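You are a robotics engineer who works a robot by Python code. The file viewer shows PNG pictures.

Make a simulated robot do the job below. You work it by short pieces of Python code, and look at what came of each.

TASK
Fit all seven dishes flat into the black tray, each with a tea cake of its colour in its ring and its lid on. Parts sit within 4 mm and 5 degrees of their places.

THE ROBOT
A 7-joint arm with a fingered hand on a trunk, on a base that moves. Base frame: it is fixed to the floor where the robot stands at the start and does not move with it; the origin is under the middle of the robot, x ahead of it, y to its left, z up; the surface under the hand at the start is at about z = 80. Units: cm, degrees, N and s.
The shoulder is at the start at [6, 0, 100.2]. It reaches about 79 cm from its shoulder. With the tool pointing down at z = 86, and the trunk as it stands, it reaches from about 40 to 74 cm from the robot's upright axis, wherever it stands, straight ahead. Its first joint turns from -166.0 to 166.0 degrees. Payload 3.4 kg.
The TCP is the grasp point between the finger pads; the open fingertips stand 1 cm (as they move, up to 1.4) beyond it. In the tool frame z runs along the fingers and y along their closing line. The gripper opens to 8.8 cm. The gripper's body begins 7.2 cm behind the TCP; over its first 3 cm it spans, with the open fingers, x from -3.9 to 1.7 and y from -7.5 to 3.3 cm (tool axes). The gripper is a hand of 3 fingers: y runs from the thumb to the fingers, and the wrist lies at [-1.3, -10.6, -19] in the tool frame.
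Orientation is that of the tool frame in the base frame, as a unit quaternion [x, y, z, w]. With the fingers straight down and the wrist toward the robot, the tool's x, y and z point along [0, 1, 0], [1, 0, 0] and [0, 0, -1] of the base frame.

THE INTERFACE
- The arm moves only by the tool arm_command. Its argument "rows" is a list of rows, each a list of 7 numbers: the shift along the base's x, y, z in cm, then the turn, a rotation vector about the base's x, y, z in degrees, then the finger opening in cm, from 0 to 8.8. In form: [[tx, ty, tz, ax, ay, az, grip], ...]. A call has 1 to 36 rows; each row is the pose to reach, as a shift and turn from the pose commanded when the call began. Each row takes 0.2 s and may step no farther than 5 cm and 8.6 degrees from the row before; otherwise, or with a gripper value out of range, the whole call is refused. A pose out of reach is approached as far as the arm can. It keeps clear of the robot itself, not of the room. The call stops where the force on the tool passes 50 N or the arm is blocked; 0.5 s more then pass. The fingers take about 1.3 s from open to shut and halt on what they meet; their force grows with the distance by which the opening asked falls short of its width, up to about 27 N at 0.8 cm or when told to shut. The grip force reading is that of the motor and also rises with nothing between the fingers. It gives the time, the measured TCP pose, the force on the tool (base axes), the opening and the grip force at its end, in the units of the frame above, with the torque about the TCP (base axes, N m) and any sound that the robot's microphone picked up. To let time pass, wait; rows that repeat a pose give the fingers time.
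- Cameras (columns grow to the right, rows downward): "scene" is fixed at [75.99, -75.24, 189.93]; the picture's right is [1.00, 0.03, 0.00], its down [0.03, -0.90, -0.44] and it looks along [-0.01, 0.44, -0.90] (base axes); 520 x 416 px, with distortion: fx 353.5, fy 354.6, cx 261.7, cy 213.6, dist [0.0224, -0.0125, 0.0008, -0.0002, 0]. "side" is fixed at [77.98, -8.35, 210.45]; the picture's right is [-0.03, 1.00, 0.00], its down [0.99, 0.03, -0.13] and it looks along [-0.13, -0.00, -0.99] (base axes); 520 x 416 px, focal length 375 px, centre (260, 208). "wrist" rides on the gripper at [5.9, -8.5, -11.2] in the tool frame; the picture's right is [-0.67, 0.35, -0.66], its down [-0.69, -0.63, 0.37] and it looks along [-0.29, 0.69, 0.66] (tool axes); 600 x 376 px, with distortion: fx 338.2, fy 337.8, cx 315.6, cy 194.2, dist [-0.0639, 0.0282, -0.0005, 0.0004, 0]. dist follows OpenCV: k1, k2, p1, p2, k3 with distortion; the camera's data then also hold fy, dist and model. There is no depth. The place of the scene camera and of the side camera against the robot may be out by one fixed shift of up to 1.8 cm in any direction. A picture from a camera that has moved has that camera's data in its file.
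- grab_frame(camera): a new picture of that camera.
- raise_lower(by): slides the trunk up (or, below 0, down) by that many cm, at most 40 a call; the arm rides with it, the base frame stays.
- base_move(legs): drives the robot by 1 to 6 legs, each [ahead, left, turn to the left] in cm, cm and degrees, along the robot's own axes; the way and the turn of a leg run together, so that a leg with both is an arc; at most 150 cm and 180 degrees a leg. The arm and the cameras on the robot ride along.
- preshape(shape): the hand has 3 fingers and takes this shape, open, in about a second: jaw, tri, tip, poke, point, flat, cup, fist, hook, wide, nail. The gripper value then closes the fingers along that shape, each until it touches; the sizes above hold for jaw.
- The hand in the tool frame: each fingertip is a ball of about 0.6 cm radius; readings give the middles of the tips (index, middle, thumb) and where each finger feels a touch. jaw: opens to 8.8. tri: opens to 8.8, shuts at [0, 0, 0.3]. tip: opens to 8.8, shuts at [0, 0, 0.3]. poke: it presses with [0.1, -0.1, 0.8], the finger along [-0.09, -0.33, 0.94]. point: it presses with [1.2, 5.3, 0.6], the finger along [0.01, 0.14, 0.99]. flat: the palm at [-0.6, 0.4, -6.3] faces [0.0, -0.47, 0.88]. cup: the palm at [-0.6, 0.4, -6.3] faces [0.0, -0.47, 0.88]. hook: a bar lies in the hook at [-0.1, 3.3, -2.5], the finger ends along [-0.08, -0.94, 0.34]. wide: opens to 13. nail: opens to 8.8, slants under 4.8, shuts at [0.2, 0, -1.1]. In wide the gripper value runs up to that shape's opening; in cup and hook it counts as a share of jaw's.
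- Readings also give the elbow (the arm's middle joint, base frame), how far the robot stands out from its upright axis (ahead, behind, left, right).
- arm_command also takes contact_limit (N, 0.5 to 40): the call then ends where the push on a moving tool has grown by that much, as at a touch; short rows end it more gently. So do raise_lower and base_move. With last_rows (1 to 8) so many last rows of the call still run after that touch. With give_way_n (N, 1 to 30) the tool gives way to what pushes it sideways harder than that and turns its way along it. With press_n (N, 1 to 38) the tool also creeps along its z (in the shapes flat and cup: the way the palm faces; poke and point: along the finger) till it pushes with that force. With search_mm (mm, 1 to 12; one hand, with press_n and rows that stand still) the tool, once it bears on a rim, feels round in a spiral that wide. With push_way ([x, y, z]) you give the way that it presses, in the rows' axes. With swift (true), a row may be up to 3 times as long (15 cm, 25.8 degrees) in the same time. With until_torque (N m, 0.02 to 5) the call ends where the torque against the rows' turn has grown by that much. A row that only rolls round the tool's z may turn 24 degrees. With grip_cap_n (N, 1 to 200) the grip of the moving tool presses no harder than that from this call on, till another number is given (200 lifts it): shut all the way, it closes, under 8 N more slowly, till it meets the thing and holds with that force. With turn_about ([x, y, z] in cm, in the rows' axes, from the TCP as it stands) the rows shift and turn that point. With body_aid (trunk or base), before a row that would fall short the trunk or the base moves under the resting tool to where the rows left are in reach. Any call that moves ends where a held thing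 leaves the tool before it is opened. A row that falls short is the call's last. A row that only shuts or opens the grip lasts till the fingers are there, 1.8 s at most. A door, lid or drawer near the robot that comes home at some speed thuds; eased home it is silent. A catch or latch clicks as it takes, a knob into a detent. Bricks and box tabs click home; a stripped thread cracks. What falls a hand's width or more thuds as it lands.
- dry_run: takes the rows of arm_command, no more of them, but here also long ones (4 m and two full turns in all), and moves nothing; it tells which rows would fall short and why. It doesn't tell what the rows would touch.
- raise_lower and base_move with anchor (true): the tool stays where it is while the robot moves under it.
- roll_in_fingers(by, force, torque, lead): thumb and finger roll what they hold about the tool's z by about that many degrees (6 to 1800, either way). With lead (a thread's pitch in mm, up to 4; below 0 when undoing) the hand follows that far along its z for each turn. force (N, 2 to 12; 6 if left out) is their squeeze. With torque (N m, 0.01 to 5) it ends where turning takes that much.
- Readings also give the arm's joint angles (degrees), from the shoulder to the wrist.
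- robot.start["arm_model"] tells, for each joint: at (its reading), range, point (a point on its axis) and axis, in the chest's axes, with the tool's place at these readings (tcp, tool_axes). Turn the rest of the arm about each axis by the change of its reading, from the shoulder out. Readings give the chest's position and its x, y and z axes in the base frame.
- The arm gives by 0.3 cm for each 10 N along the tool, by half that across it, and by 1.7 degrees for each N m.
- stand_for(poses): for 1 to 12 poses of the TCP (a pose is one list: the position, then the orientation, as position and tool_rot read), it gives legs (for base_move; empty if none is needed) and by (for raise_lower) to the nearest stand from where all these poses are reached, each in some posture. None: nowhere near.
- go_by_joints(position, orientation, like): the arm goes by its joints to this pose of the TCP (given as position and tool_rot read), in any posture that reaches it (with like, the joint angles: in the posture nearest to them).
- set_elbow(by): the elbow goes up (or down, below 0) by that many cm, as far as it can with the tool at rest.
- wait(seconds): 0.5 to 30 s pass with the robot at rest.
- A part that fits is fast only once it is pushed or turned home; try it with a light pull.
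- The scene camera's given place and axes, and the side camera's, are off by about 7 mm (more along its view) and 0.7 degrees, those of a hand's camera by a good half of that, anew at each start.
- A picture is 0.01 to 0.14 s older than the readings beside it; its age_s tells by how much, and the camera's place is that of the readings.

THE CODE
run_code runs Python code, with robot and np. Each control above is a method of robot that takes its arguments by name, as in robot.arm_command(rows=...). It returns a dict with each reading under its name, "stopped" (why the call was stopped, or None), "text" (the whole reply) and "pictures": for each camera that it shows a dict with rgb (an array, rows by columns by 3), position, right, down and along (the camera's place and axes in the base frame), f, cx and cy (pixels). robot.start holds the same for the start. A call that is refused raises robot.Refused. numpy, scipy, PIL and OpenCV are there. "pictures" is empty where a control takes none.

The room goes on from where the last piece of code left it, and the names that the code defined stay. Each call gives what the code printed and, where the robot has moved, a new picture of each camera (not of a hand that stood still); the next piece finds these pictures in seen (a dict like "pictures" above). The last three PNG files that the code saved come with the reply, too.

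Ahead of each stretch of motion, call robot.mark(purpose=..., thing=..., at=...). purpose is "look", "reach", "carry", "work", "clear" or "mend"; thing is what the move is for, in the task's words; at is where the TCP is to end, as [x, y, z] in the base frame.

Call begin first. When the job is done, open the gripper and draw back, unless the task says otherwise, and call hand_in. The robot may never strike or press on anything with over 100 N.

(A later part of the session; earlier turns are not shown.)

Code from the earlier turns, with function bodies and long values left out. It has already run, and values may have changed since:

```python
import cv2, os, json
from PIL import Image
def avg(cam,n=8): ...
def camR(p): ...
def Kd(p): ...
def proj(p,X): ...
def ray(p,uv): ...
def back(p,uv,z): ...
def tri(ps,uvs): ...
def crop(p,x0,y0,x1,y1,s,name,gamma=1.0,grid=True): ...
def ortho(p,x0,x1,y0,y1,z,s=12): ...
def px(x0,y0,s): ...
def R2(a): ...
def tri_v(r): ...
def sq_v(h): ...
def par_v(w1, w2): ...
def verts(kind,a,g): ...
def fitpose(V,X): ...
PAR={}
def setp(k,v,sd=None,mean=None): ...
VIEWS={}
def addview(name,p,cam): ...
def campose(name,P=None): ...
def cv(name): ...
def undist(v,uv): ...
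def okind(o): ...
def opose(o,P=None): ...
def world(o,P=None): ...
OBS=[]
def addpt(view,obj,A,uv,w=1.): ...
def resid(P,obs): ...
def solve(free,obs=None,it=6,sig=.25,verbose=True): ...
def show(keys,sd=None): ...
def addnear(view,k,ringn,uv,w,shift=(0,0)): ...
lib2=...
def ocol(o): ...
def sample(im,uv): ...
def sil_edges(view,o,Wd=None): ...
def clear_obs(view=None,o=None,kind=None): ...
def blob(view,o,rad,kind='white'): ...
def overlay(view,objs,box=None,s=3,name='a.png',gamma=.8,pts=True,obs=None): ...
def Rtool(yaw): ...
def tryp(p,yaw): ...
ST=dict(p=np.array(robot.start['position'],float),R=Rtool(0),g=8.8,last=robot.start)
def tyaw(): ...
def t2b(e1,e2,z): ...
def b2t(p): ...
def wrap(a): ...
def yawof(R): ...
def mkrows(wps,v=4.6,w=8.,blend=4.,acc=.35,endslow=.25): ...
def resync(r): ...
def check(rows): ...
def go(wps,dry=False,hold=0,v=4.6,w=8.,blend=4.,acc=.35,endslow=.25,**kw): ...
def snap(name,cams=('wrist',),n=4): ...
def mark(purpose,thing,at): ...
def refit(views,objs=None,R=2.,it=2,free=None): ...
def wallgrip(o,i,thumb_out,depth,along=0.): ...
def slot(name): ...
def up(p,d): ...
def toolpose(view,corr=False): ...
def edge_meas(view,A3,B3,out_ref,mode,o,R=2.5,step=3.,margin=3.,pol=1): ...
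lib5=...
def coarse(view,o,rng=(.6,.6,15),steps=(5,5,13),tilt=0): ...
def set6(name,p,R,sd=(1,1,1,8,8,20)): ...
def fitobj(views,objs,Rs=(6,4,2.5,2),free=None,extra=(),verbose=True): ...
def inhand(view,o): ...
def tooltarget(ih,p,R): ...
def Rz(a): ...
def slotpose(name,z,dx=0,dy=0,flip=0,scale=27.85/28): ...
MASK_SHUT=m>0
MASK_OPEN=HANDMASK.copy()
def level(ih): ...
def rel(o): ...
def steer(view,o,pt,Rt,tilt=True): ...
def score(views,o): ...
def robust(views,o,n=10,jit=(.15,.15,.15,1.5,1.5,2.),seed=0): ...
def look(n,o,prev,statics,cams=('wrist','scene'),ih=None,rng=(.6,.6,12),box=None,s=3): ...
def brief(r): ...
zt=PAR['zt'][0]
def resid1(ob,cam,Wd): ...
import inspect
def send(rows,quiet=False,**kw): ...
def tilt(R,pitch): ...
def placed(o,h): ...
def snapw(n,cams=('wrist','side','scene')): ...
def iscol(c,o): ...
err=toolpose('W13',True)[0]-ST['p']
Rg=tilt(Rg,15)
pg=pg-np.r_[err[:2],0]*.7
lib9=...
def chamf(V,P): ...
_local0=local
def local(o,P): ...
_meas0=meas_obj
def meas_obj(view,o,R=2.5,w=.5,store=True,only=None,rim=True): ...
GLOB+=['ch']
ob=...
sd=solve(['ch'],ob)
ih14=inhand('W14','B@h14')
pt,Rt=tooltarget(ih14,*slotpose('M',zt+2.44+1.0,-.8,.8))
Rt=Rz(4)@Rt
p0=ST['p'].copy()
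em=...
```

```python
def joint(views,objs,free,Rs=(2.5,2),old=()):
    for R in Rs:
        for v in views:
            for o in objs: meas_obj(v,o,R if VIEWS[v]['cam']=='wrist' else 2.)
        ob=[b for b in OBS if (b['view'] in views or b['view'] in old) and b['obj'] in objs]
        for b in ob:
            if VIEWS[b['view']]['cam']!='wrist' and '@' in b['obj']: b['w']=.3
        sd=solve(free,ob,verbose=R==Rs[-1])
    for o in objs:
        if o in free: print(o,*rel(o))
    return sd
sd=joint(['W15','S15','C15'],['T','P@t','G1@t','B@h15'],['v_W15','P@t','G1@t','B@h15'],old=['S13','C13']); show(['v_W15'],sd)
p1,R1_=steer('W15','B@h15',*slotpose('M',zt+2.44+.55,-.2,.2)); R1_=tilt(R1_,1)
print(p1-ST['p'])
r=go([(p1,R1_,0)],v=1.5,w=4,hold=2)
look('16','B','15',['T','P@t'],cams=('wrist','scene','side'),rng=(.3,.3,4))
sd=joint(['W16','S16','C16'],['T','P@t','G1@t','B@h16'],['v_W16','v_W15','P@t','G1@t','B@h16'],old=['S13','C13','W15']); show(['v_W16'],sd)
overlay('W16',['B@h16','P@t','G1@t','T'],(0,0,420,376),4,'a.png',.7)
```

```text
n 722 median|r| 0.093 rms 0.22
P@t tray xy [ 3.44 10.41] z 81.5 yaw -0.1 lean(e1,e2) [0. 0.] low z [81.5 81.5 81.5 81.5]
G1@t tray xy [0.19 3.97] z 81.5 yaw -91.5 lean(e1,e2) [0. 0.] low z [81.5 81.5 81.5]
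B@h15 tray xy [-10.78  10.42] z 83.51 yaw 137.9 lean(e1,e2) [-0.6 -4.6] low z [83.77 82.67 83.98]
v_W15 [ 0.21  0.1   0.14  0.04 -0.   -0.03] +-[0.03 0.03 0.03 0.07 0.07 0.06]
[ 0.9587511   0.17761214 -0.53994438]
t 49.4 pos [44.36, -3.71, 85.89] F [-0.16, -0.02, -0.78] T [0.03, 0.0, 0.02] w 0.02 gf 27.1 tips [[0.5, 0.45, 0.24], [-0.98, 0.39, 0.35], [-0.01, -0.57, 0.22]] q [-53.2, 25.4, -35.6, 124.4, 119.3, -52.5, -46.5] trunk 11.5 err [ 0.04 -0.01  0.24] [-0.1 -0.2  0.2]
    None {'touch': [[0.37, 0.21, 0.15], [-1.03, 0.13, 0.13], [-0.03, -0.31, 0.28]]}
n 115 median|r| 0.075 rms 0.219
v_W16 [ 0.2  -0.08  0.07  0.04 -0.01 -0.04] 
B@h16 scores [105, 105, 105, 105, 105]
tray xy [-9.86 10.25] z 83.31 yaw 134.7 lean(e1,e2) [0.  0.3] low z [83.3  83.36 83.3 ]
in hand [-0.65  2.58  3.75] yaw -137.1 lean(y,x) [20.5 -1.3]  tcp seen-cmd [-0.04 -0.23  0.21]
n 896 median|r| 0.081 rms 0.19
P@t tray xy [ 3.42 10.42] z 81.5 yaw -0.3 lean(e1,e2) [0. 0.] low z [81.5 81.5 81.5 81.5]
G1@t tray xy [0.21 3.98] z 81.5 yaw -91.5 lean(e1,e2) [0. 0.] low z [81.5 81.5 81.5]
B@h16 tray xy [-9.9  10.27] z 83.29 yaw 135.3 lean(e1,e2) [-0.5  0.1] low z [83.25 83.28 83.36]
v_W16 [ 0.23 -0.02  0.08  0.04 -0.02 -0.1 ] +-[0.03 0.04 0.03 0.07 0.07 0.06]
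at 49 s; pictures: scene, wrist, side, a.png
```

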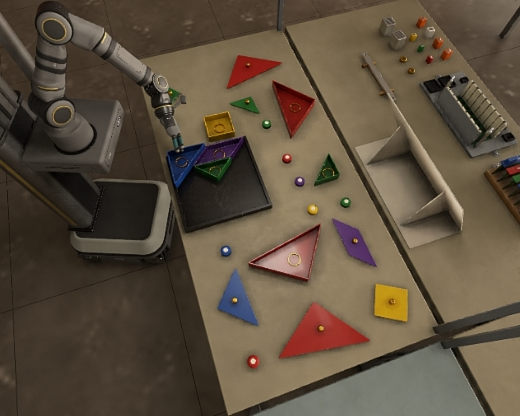

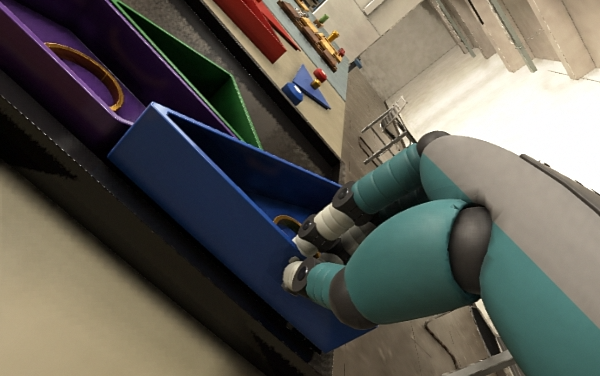

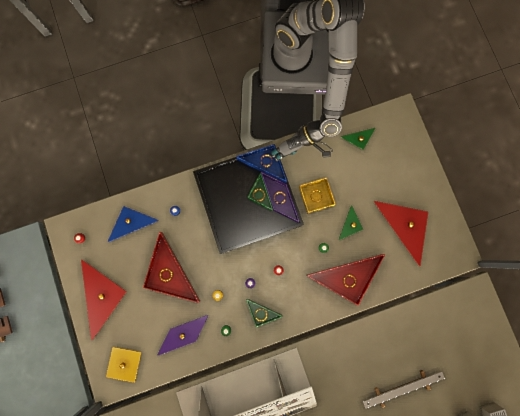

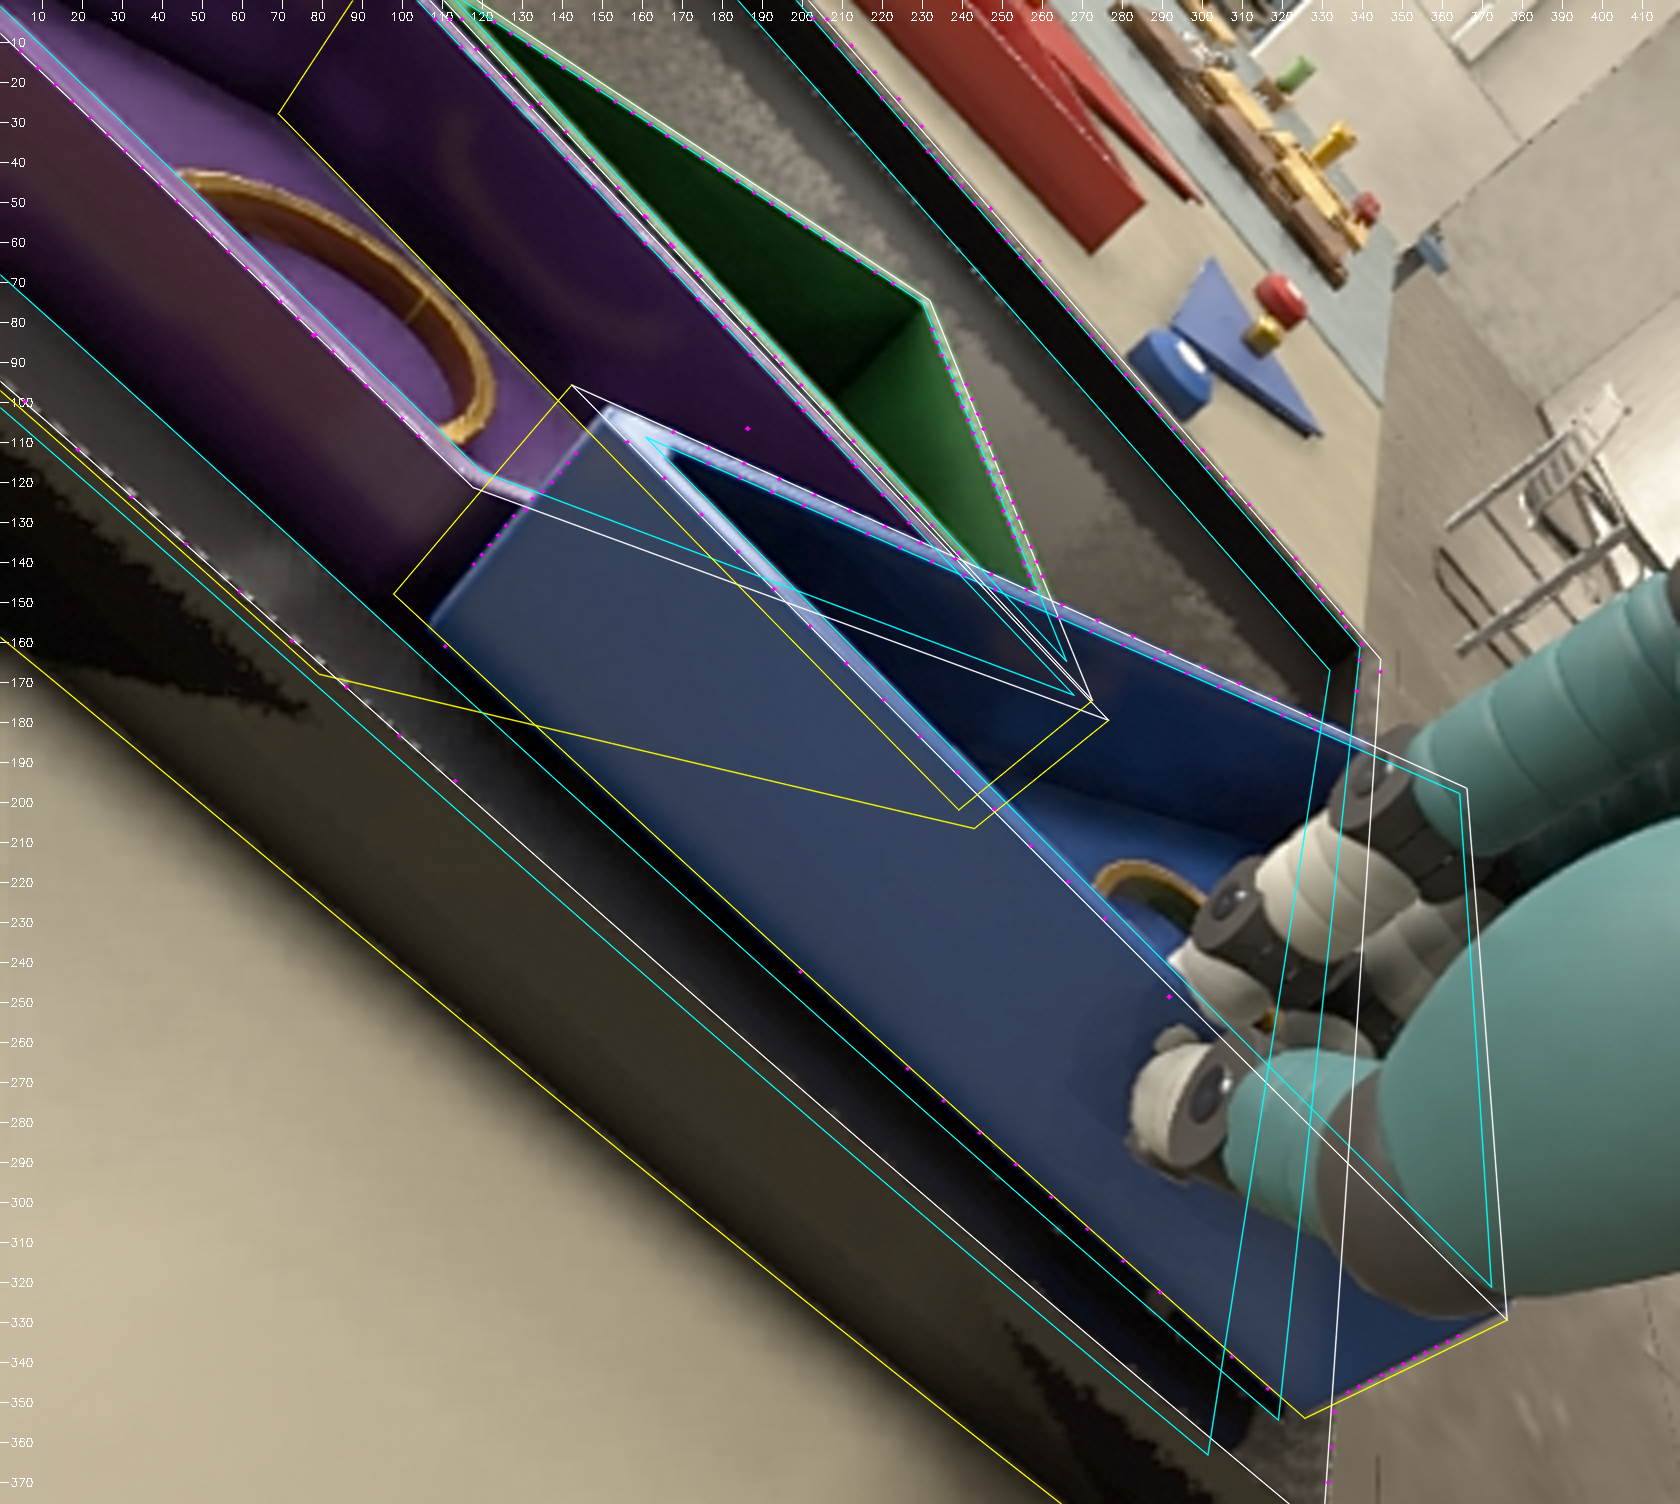

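```python
a=crop(VIEWS['W16'],270,310,370,376,9,None,.5); overlay('W16',['B@h16','T'],(270,310,370,376),9,'t.png',.5); b=np.array(Image.open('t.png')); Image.fromarray(np.r_[a,b]).save('a.png'); os.remove('t.png')
overlay('S16',['B@h16','P@t','G1@t','T'],(225,130,305,200),14,'b.png',.7)
```

```text
at 49 s; pictures: a.png, b.png
```

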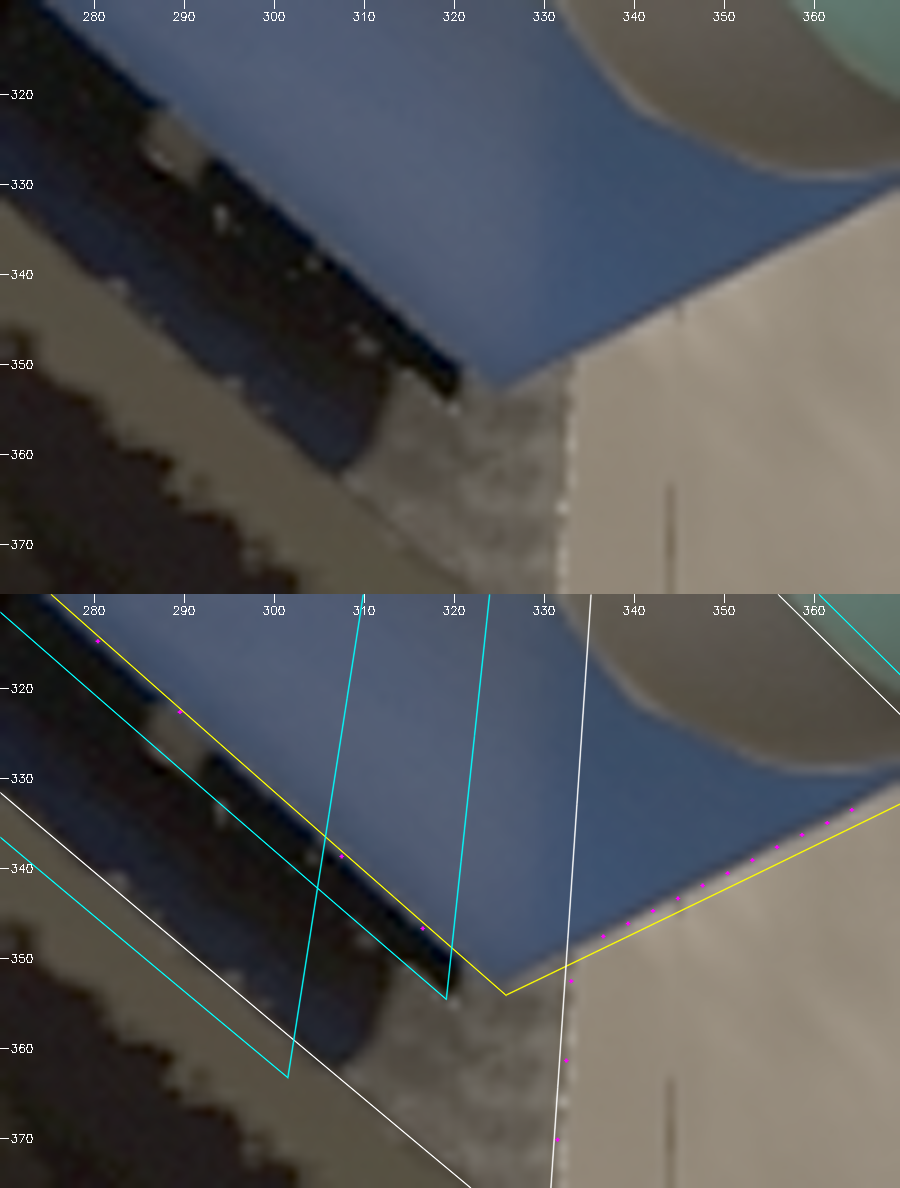

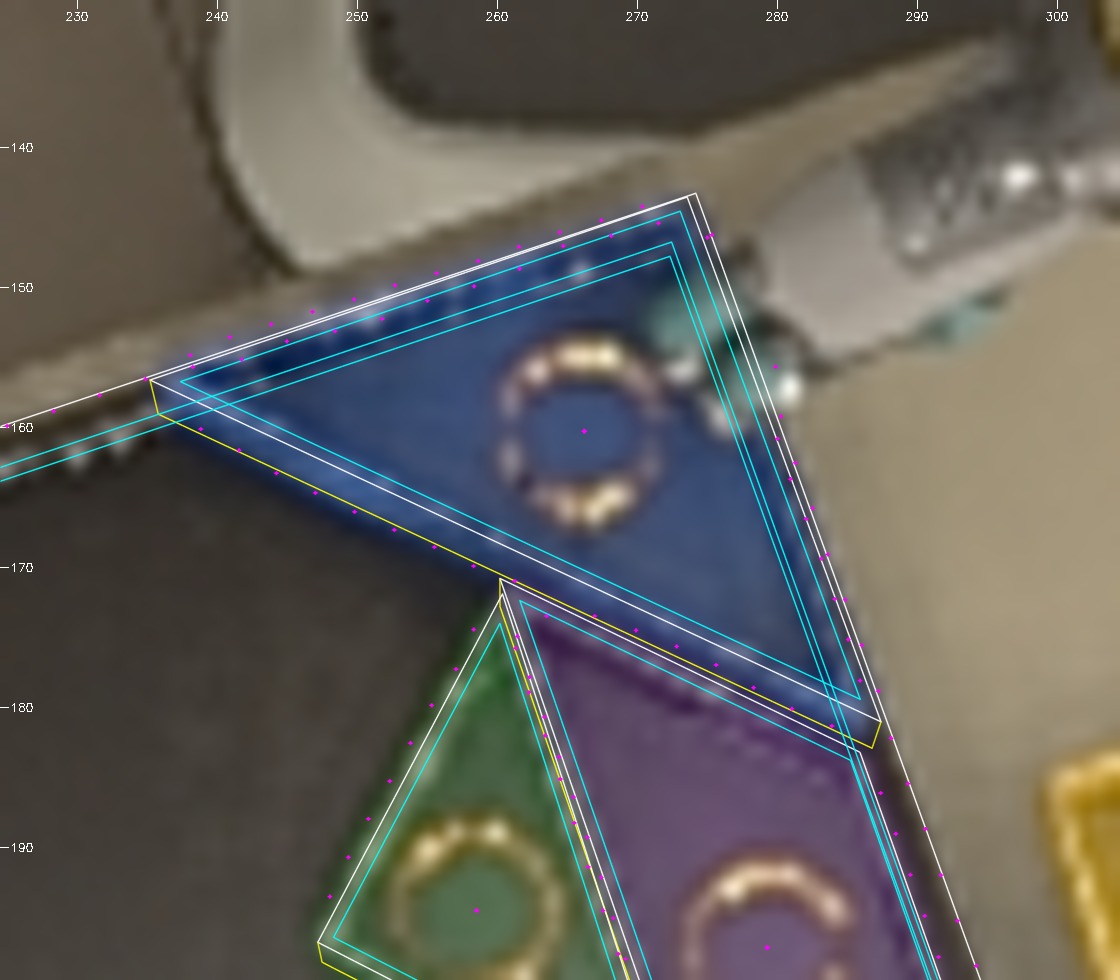

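```python
FLOOR=81.5
def seat(view,h,slotname,dx=0,dy=0,flip=0,dyaw=0,limit=4,tiltfix=False):
    pt,Rt=slotpose(slotname,FLOOR,dx,dy,flip+dyaw)
    p1,R1_=steer(view,h,pt,Rt,tilt=tiltfix); print('step',(p1-ST['p']).round(2))
    return go([(np.r_[p1[:2],ST['p'][2]-.1],R1_,0,.1),(up(p1,-.35),R1_,0)],v=.45,w=2,contact_limit=limit)
r=seat('W16','B@h16','M',.03,-.03)
look('17','B','16',['T','P@t'],cams=('wrist','scene','side'),rng=(.3,.3,4))
```

```text
step [ 0.26 -0.39 -1.79]
t 51.8 pos [44.68, -4.18, 84.0] F [-0.5, -0.2, 1.1] T [0.04, 0.0, -0.01] w 0.02 gf 27.2 tips [[0.5, 0.45, 0.24], [-0.98, 0.39, 0.35], [-0.01, -0.57, 0.22]] q [-51.4, 29.5, -34.8, 123.5, 119.3, -50.0, -44.2] trunk 11.4 err [ 0.09 -0.09  0.  ] [ 0.1 -0.1  0. ]
    stopped in row 9: the force on the tool changed by as much as was asked; the commanded pose now lies on the row's line, as far along as the tool got {'touch': [[0.54, 0.2, 0.2], [-0.95, 0.13, 0.25], [-0.07, -0.28, 0.3]]}
n 141 median|r| 0.142 rms 0.268
v_W17 [ 0.24  0.19  0.24 -0.11 -0.08 -0.05] 
B@h17 scores [90, 89, 89, 89, 82]
tray xy [-9.88  9.64] z 81.42 yaw 135.7 lean(e1,e2) [-0.8  0.2] low z [81.34 81.4  81.55]
in hand [-0.54  2.57  3.66] yaw -135.8 lean(y,x) [20.6 -2.1]  tcp seen-cmd [-0.15 -0.48 -0.12]
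at 52 s; pictures: scene, wrist, side, a.png
```

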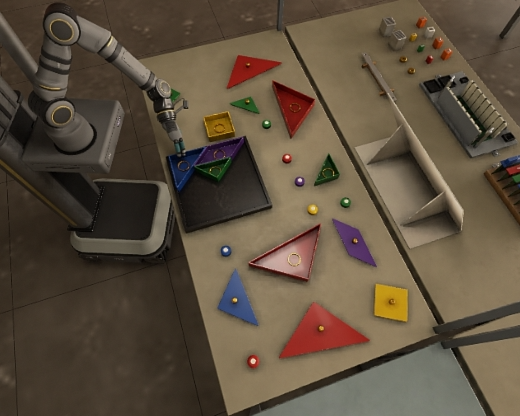

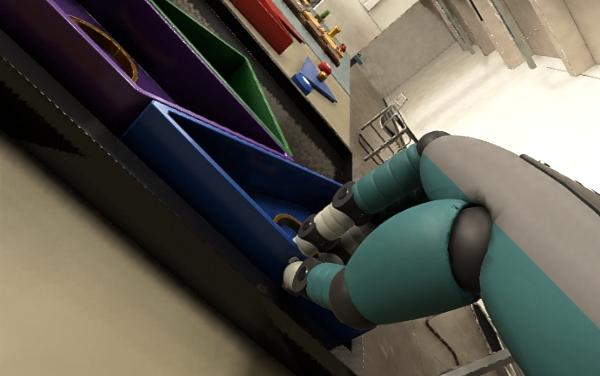

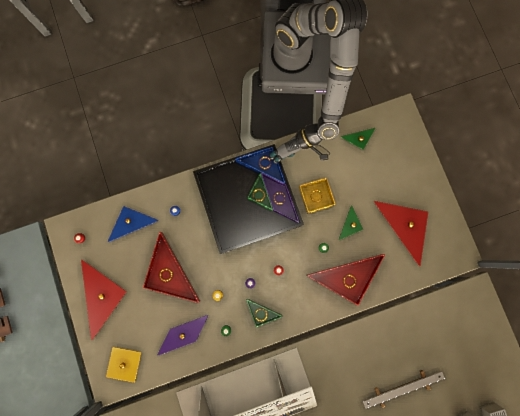

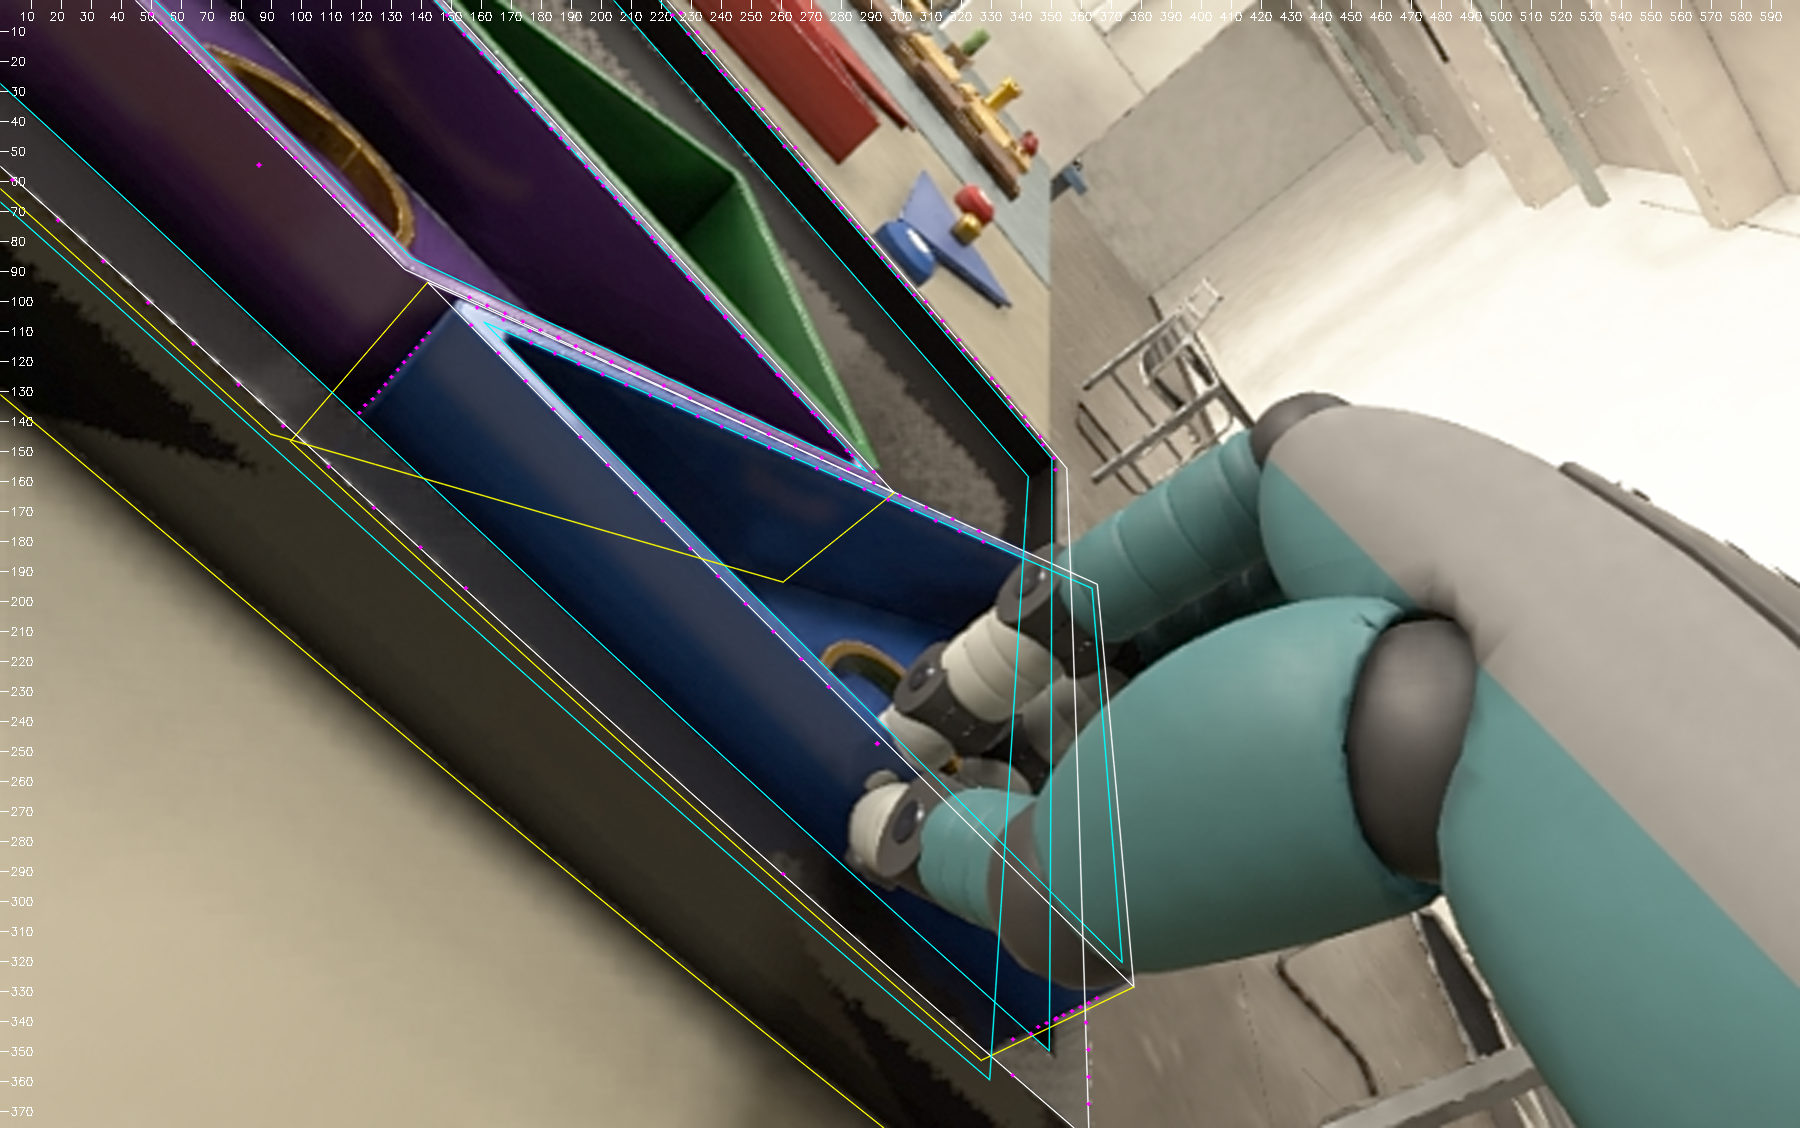

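```python
placed('B','B@h17')
def gripgoal(o,i,thumb_out,depth,pitch):
    p,R=wallgrip(o,i,thumb_out,depth); R=tilt(R,pitch); return p-R[:,2]*.3+[0,0,-.3]+R[:,1]*.08,R
for i in range(4):
    p,R=wallgrip('Y',i,False,1); print(i,b2t(p).round(1),round(wrap(yawof(R)-tyaw()),1))
pg,Rg=gripgoal('Y',0,False,1.0,-10)
mark('clear','blue dish',up(ST['p'],5))
r=send([[0,0,0,0,0,0,1.0]])
p0=ST['p'].copy()
mark('reach','yellow dish',pg)
r=go([(up(p0,5.5),ST['R'],2.4),(np.r_[pg[:2],p0[2]+5.5],Rg,2.6),(up(pg,3.5),Rg,2.6)],blend=2.5,hold=1)
snapw('18'); HANDMASK=MASK_OPEN
sd=joint(['S18','C18'],['B@t','P@t','G1@t'],['B@t','P@t','G1@t'])
fitobj(['W18'],['Y','lG2','R1','lR1'],(7,4,2.5,2),free=['v_W18']); show(['v_W18'])
overlay('W18',['Y','lG2','R1','lR1'],None,3,'a.png',.7)
overlay('S18',['G1@t','P@t','B@t','T'],(185,135,310,260),9,'b.png',.7)
```

```text
0 [11.6 22.6] -2.3
1 [ 7.1 27.5] 87.7
2 [ 2.2 22.9] 177.7
3 [ 6.7 18. ] -92.3
t 53.0 pos [44.67, -4.19, 83.99] F [0.09, 0.02, 0.95] T [0.02, 0.01, -0.01] w 1.05 gf 0.1 tips [[0.54, 1.11, 0.34], [-1.05, 1.12, 0.37], [-0.02, -1.07, 0.24]] q [-51.4, 29.6, -34.8, 123.5, 119.3, -50.0, -44.1] trunk 11.4 err [ 0.08 -0.1  -0.01] [ 0.1 -0.1  0. ]
    None {'touch': [None, None, [0.16, -1.33, 0.98]]}
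t 56.7 pos [60.79, 11.41, 85.91] F [-0.2, -0.3, -0.2] T [0.0, -0.01, -0.01] w 2.36 gf 0.0 tips [[0.51, 1.83, 0.31], [-0.91, 1.92, 0.45], [0.03, -1.96, 0.27]] q [15.2, 47.8, 38.7, 75.1, 145.4, -40.7, -170.6] trunk 11.4 err [ 0.   -0.21 -0.21] [-0.   0.2  0.1]
n 174 median|r| 0.13 rms 0.18
B@t tray xy [-9.91  9.78] z 81.5 yaw 135.8 lean(e1,e2) [0. 0.] low z [81.5 81.5 81.5]
P@t tray xy [ 3.38 10.4 ] z 81.5 yaw -0.6 lean(e1,e2) [0. 0.] low z [81.5 81.5 81.5 81.5]
G1@t tray xy [0.14 3.85] z 81.5 yaw -90.7 lean(e1,e2) [0. 0.] low z [81.5 81.5 81.5]
n 161 median|r| 0.084 rms 0.122
v_W18 [-0.23  0.12 -0.09 -0.   -0.33 -0.11]
at 57 s; pictures: scene, wrist, side, a.png, b.png
```

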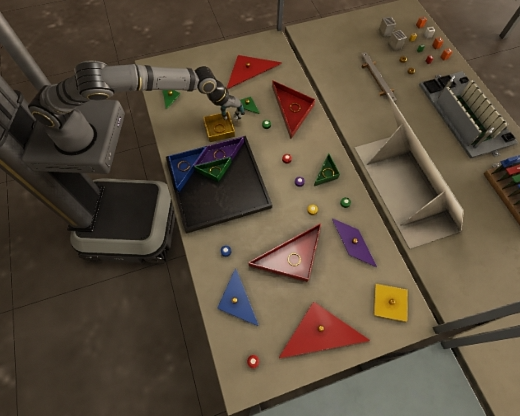

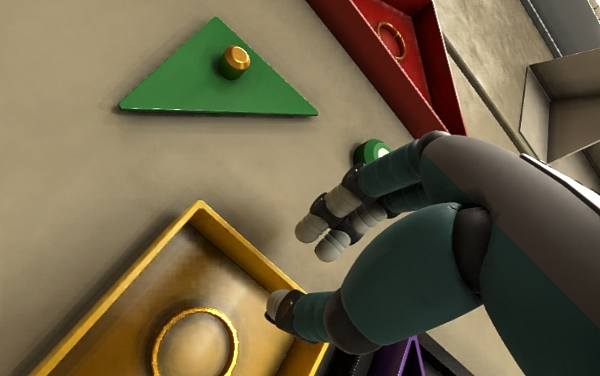

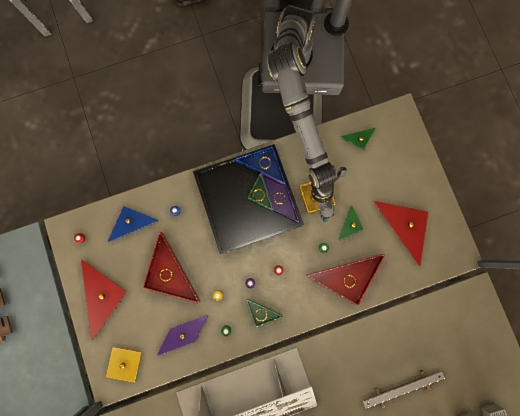

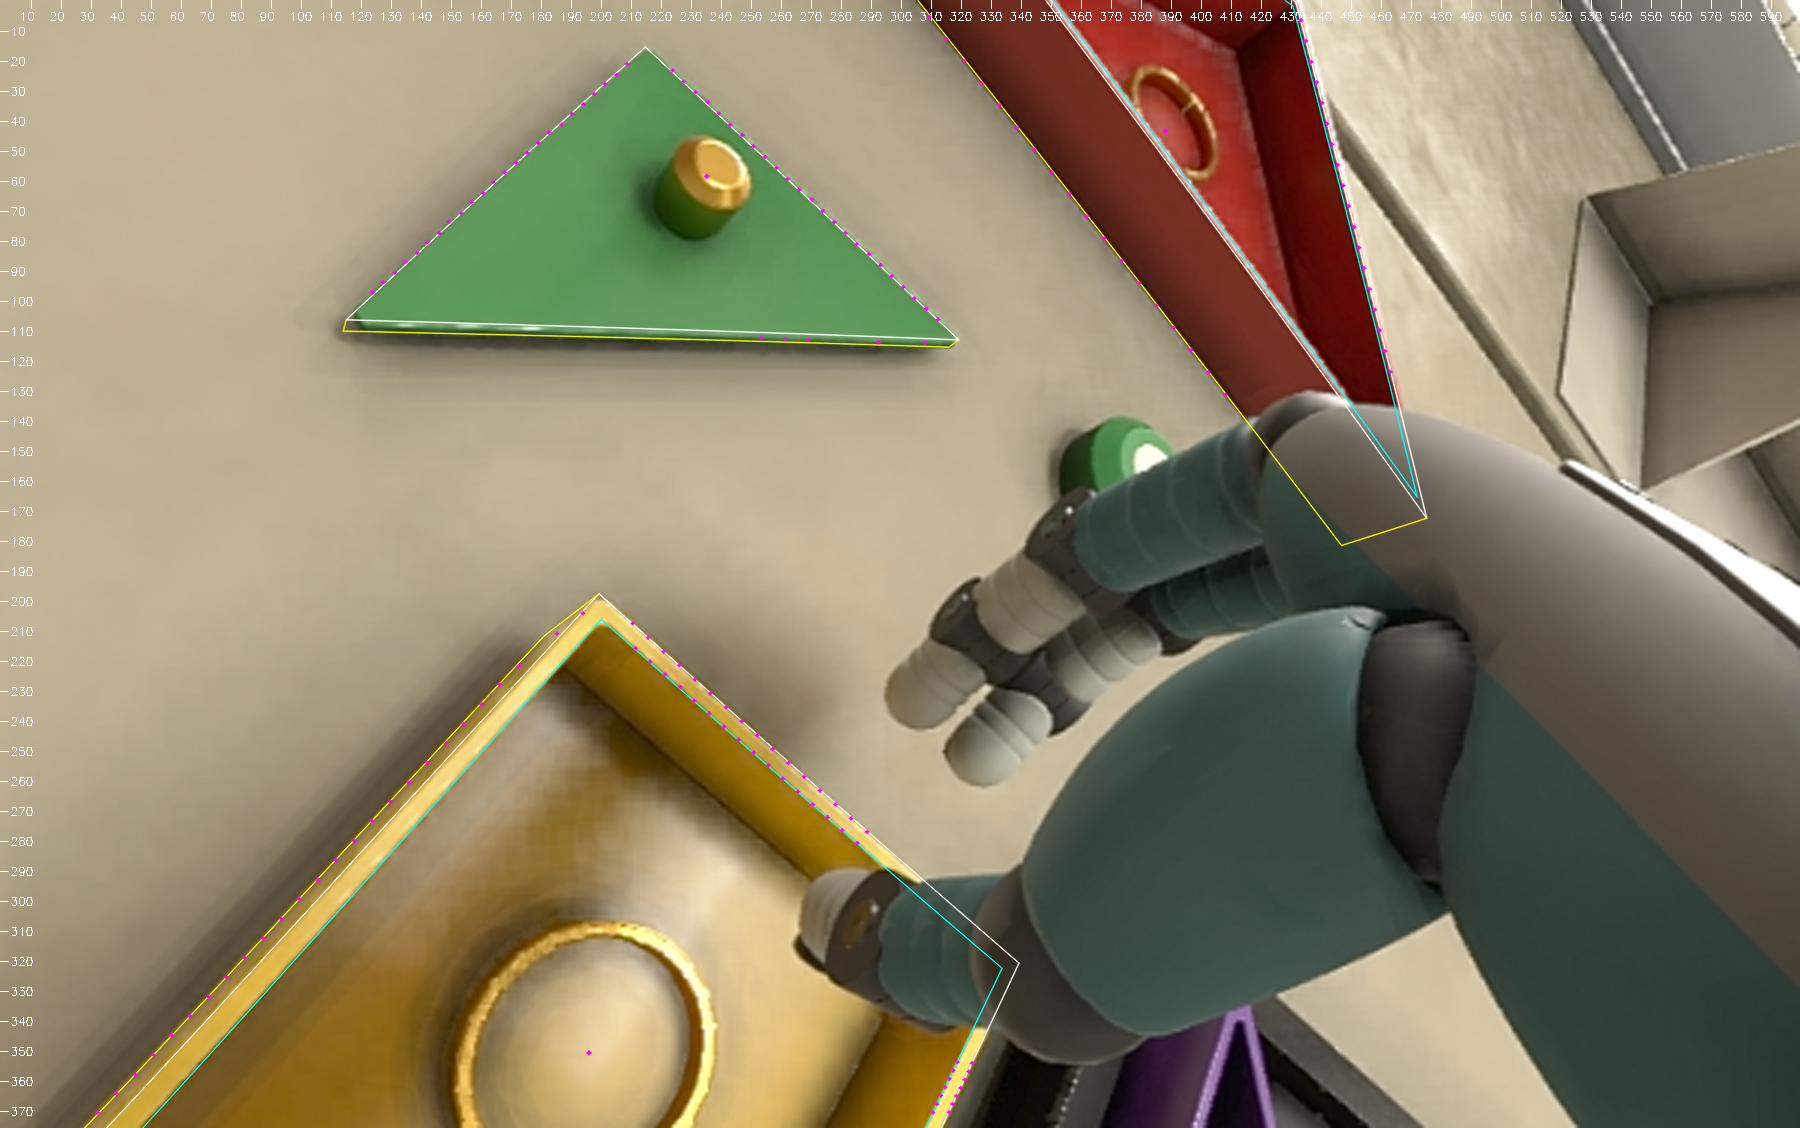

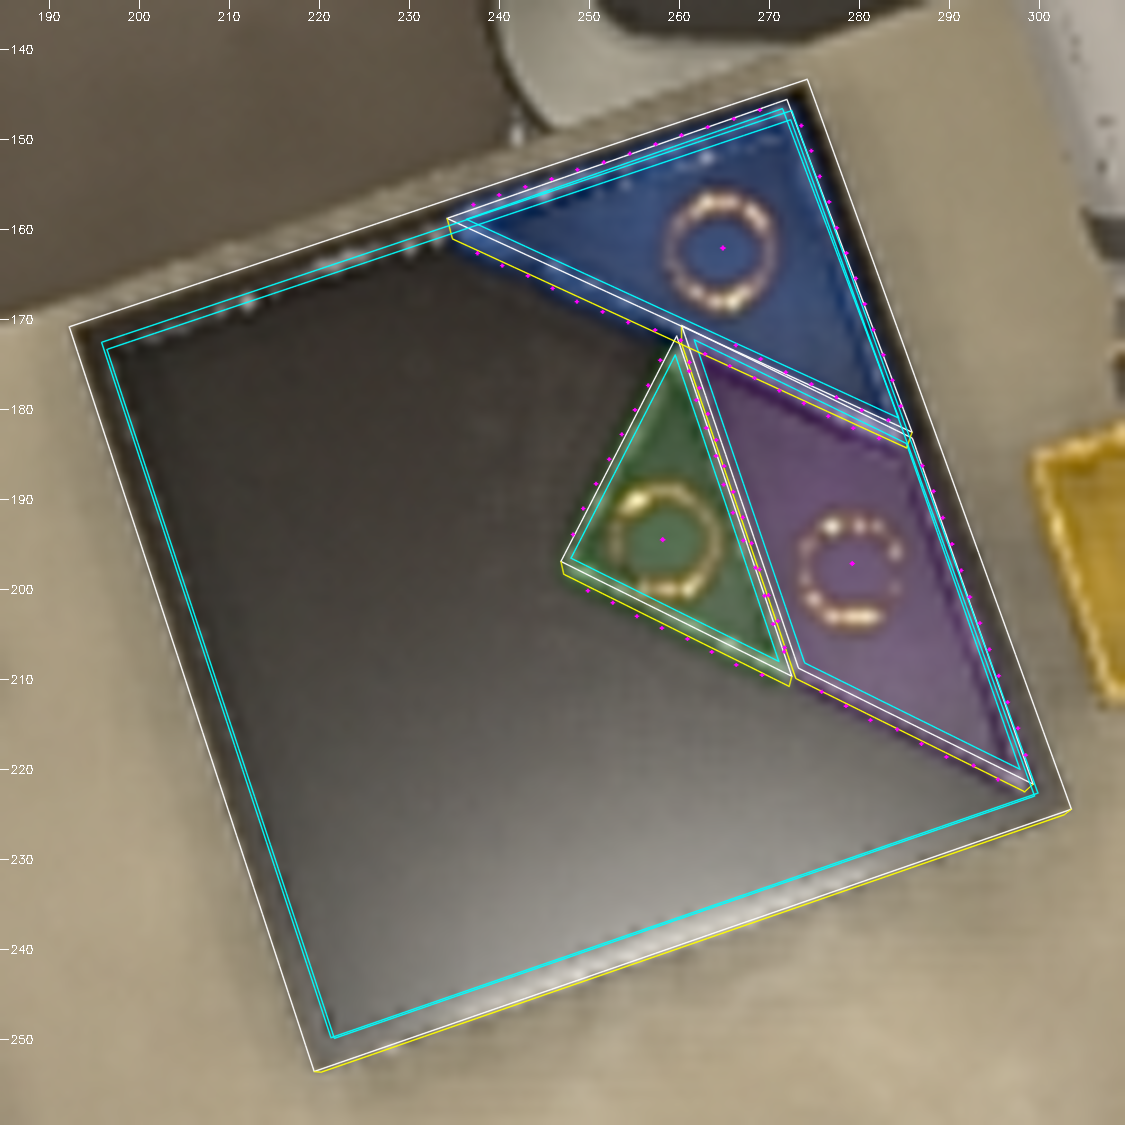

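```python
err=toolpose('W18',True)[0]-ST['p']; print(err)
pg,Rg=gripgoal('Y',0,False,1.0,-10); pg=pg-err*.6
p,R=opose('Y'); ihY=(Rg.T@(p-pg),Rg.T@R)
for flip in (0,90,180,270):
    pt,Rt=tooltarget(ihY,*slotpose('Q',FLOOR+1.2,0,-1.4,flip)); print(flip,b2t(pt).round(1),round(wrap(yawof(Rt)-tyaw())))
pt,Rt=tooltarget(ihY,*slotpose('Q',FLOOR+1.2,0,-1.4,180)); Rt=Rz(4)@Rt
go([(pg,Rg,2.6),(up(pg,6),Rg,2.6),(np.r_[pt[:2],pg[2]+6],Rt,2.6),(pt,Rt,2.6)],dry=True);
```

```text
[-0.18286696 -0.25868873 -0.29955928]
0 [-10.6   2.1] 135
90 [-10.4  -5. ] -135
180 [-3.3 -4.9] -45
270 [-3.5  2.2] 45
12 every row is in reach
at 57 s; pictures: scene, wrist, side
```

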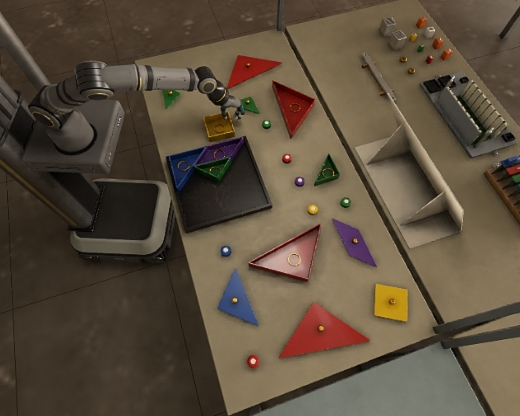

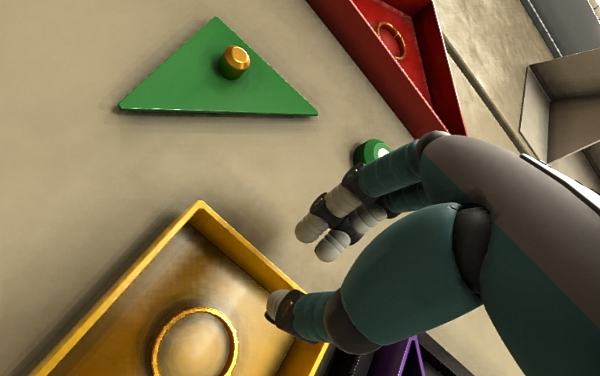

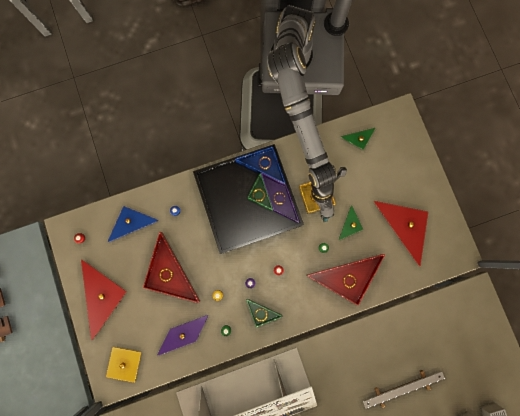

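```python
r=go([(pg,Rg,2.6)],v=3)
r=send([[0,0,0,0,0,0,0]])
HANDMASK=MASK_SHUT; snapw('19',('wrist',))
fitobj(['W19'],['lG2','R1'],(5,3,2),free=['v_W19'])
set6('Y@h19',*opose('Y')); coarse('W19','Y@h19'); robust(['W19'],'Y@h19',5); print(*rel('Y@h19'),*rel('Y'))
overlay('W19',['Y@h19','lG2','R1'],None,3,'b.png',.7)
assert ST['last']['grasp_force']>15
pt,Rt=tooltarget(ihY,*slotpose('Q',zt+2.44+.9,.2,-1.4,180)); Rt=Rz(4)@Rt
mark('carry','yellow dish',up(pt,-2.1))
p0=ST['p'].copy()
r=go([(up(p0,7.5),ST['R'],0),(np.r_[pt[:2],p0[2]+7.5],Rt,0),(pt,Rt,0)],v=3.5,w=7,blend=2.5,hold=2)
look('20','Y','19',['T'],cams=('wrist','scene','side'),rng=(.6,.6,15))
overlay('W20',['Y@h20','T','G1@t','P@t','B@t'],None,3,'a.png',.7)
```

```text
t 57.8 pos [60.98, 11.72, 82.62] F [-0.5, -0.8, 0.0] T [0.01, 0.0, 0.0] w 2.36 gf 0.1 tips [[0.51, 1.83, 0.31], [-0.91, 1.92, 0.45], [0.03, -1.96, 0.27]] q [17.2, 53.5, 42.8, 75.4, 135.9, -38.9, -165.3] trunk 11.4 err [ 0.08 -0.05 -0.18] [-0.   0.2  0.1]
t 59.2 pos [60.99, 11.69, 82.58] F [0.07, 0.17, 0.22] T [0.0, -0.01, 0.03] w 0.0 gf 27.1 tips [[0.54, 0.44, 0.38], [-0.93, 0.44, 0.33], [-0.08, -0.55, 0.19]] q [17.3, 53.5, 42.7, 75.5, 135.9, -38.8, -165.3] trunk 11.4 err [ 0.09 -0.08 -0.22] [-0.   0.2  0.1]
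    None {'touch': [[0.43, 0.2, 0.26], [-0.92, 0.07, 0.4], [-0.03, -0.24, 0.22]]}
n 107 median|r| 0.079 rms 0.107
Y@h19 scores [53, 52, 46, 40, 33]
tray xy [ 6.81 22.68] z 80.4 yaw -92.4 lean(e1,e2) [ 0.1 -0.8] low z [80.32 80.46 80.48 80.34] tray xy [ 6.89 22.74] z 80.28 yaw -92.3 lean(e1,e2) [0. 0.] low z [80.28 80.28 80.28 80.28]
t 63.3 pos [56.94, -19.67, 86.14] F [-0.04, -0.13, -1.1] T [0.0, -0.05, 0.03] w 0.0 gf 26.7 tips [[0.44, 0.35, 0.3], [-0.72, 0.45, 0.27], [0.06, -0.49, 0.27]] q [54.9, 48.1, 48.7, 81.0, 130.9, -42.6, -155.0] trunk 11.4 err [ 0.1  -0.34  0.  ] [0.1 0.  0.2]
    None {'touch': [[0.52, 0.26, 0.35], [-0.82, 0.06, 0.38], [0.14, -0.2, 0.27]]}
n 69 median|r| 0.031 rms 0.046
v_W20 [-0.04  0.08  0.03  0.03  0.03  0.02] 
Y@h20 scores [70, 70, 70, 69, 68]
tray xy [-6.71 -1.81] z 83.88 yaw -133.9 lean(e1,e2) [ 3.5 -0.1] low z [83.86 83.47 83.91 84.3 ]
in hand [ 0.3  -4.45  2.95] yaw -93.4 lean(y,x) [-7.5  2.2]  tcp seen-cmd [ 0.07 -0.35 -0.14]
at 63 s; pictures: scene, wrist, side, b.png, a.png
```

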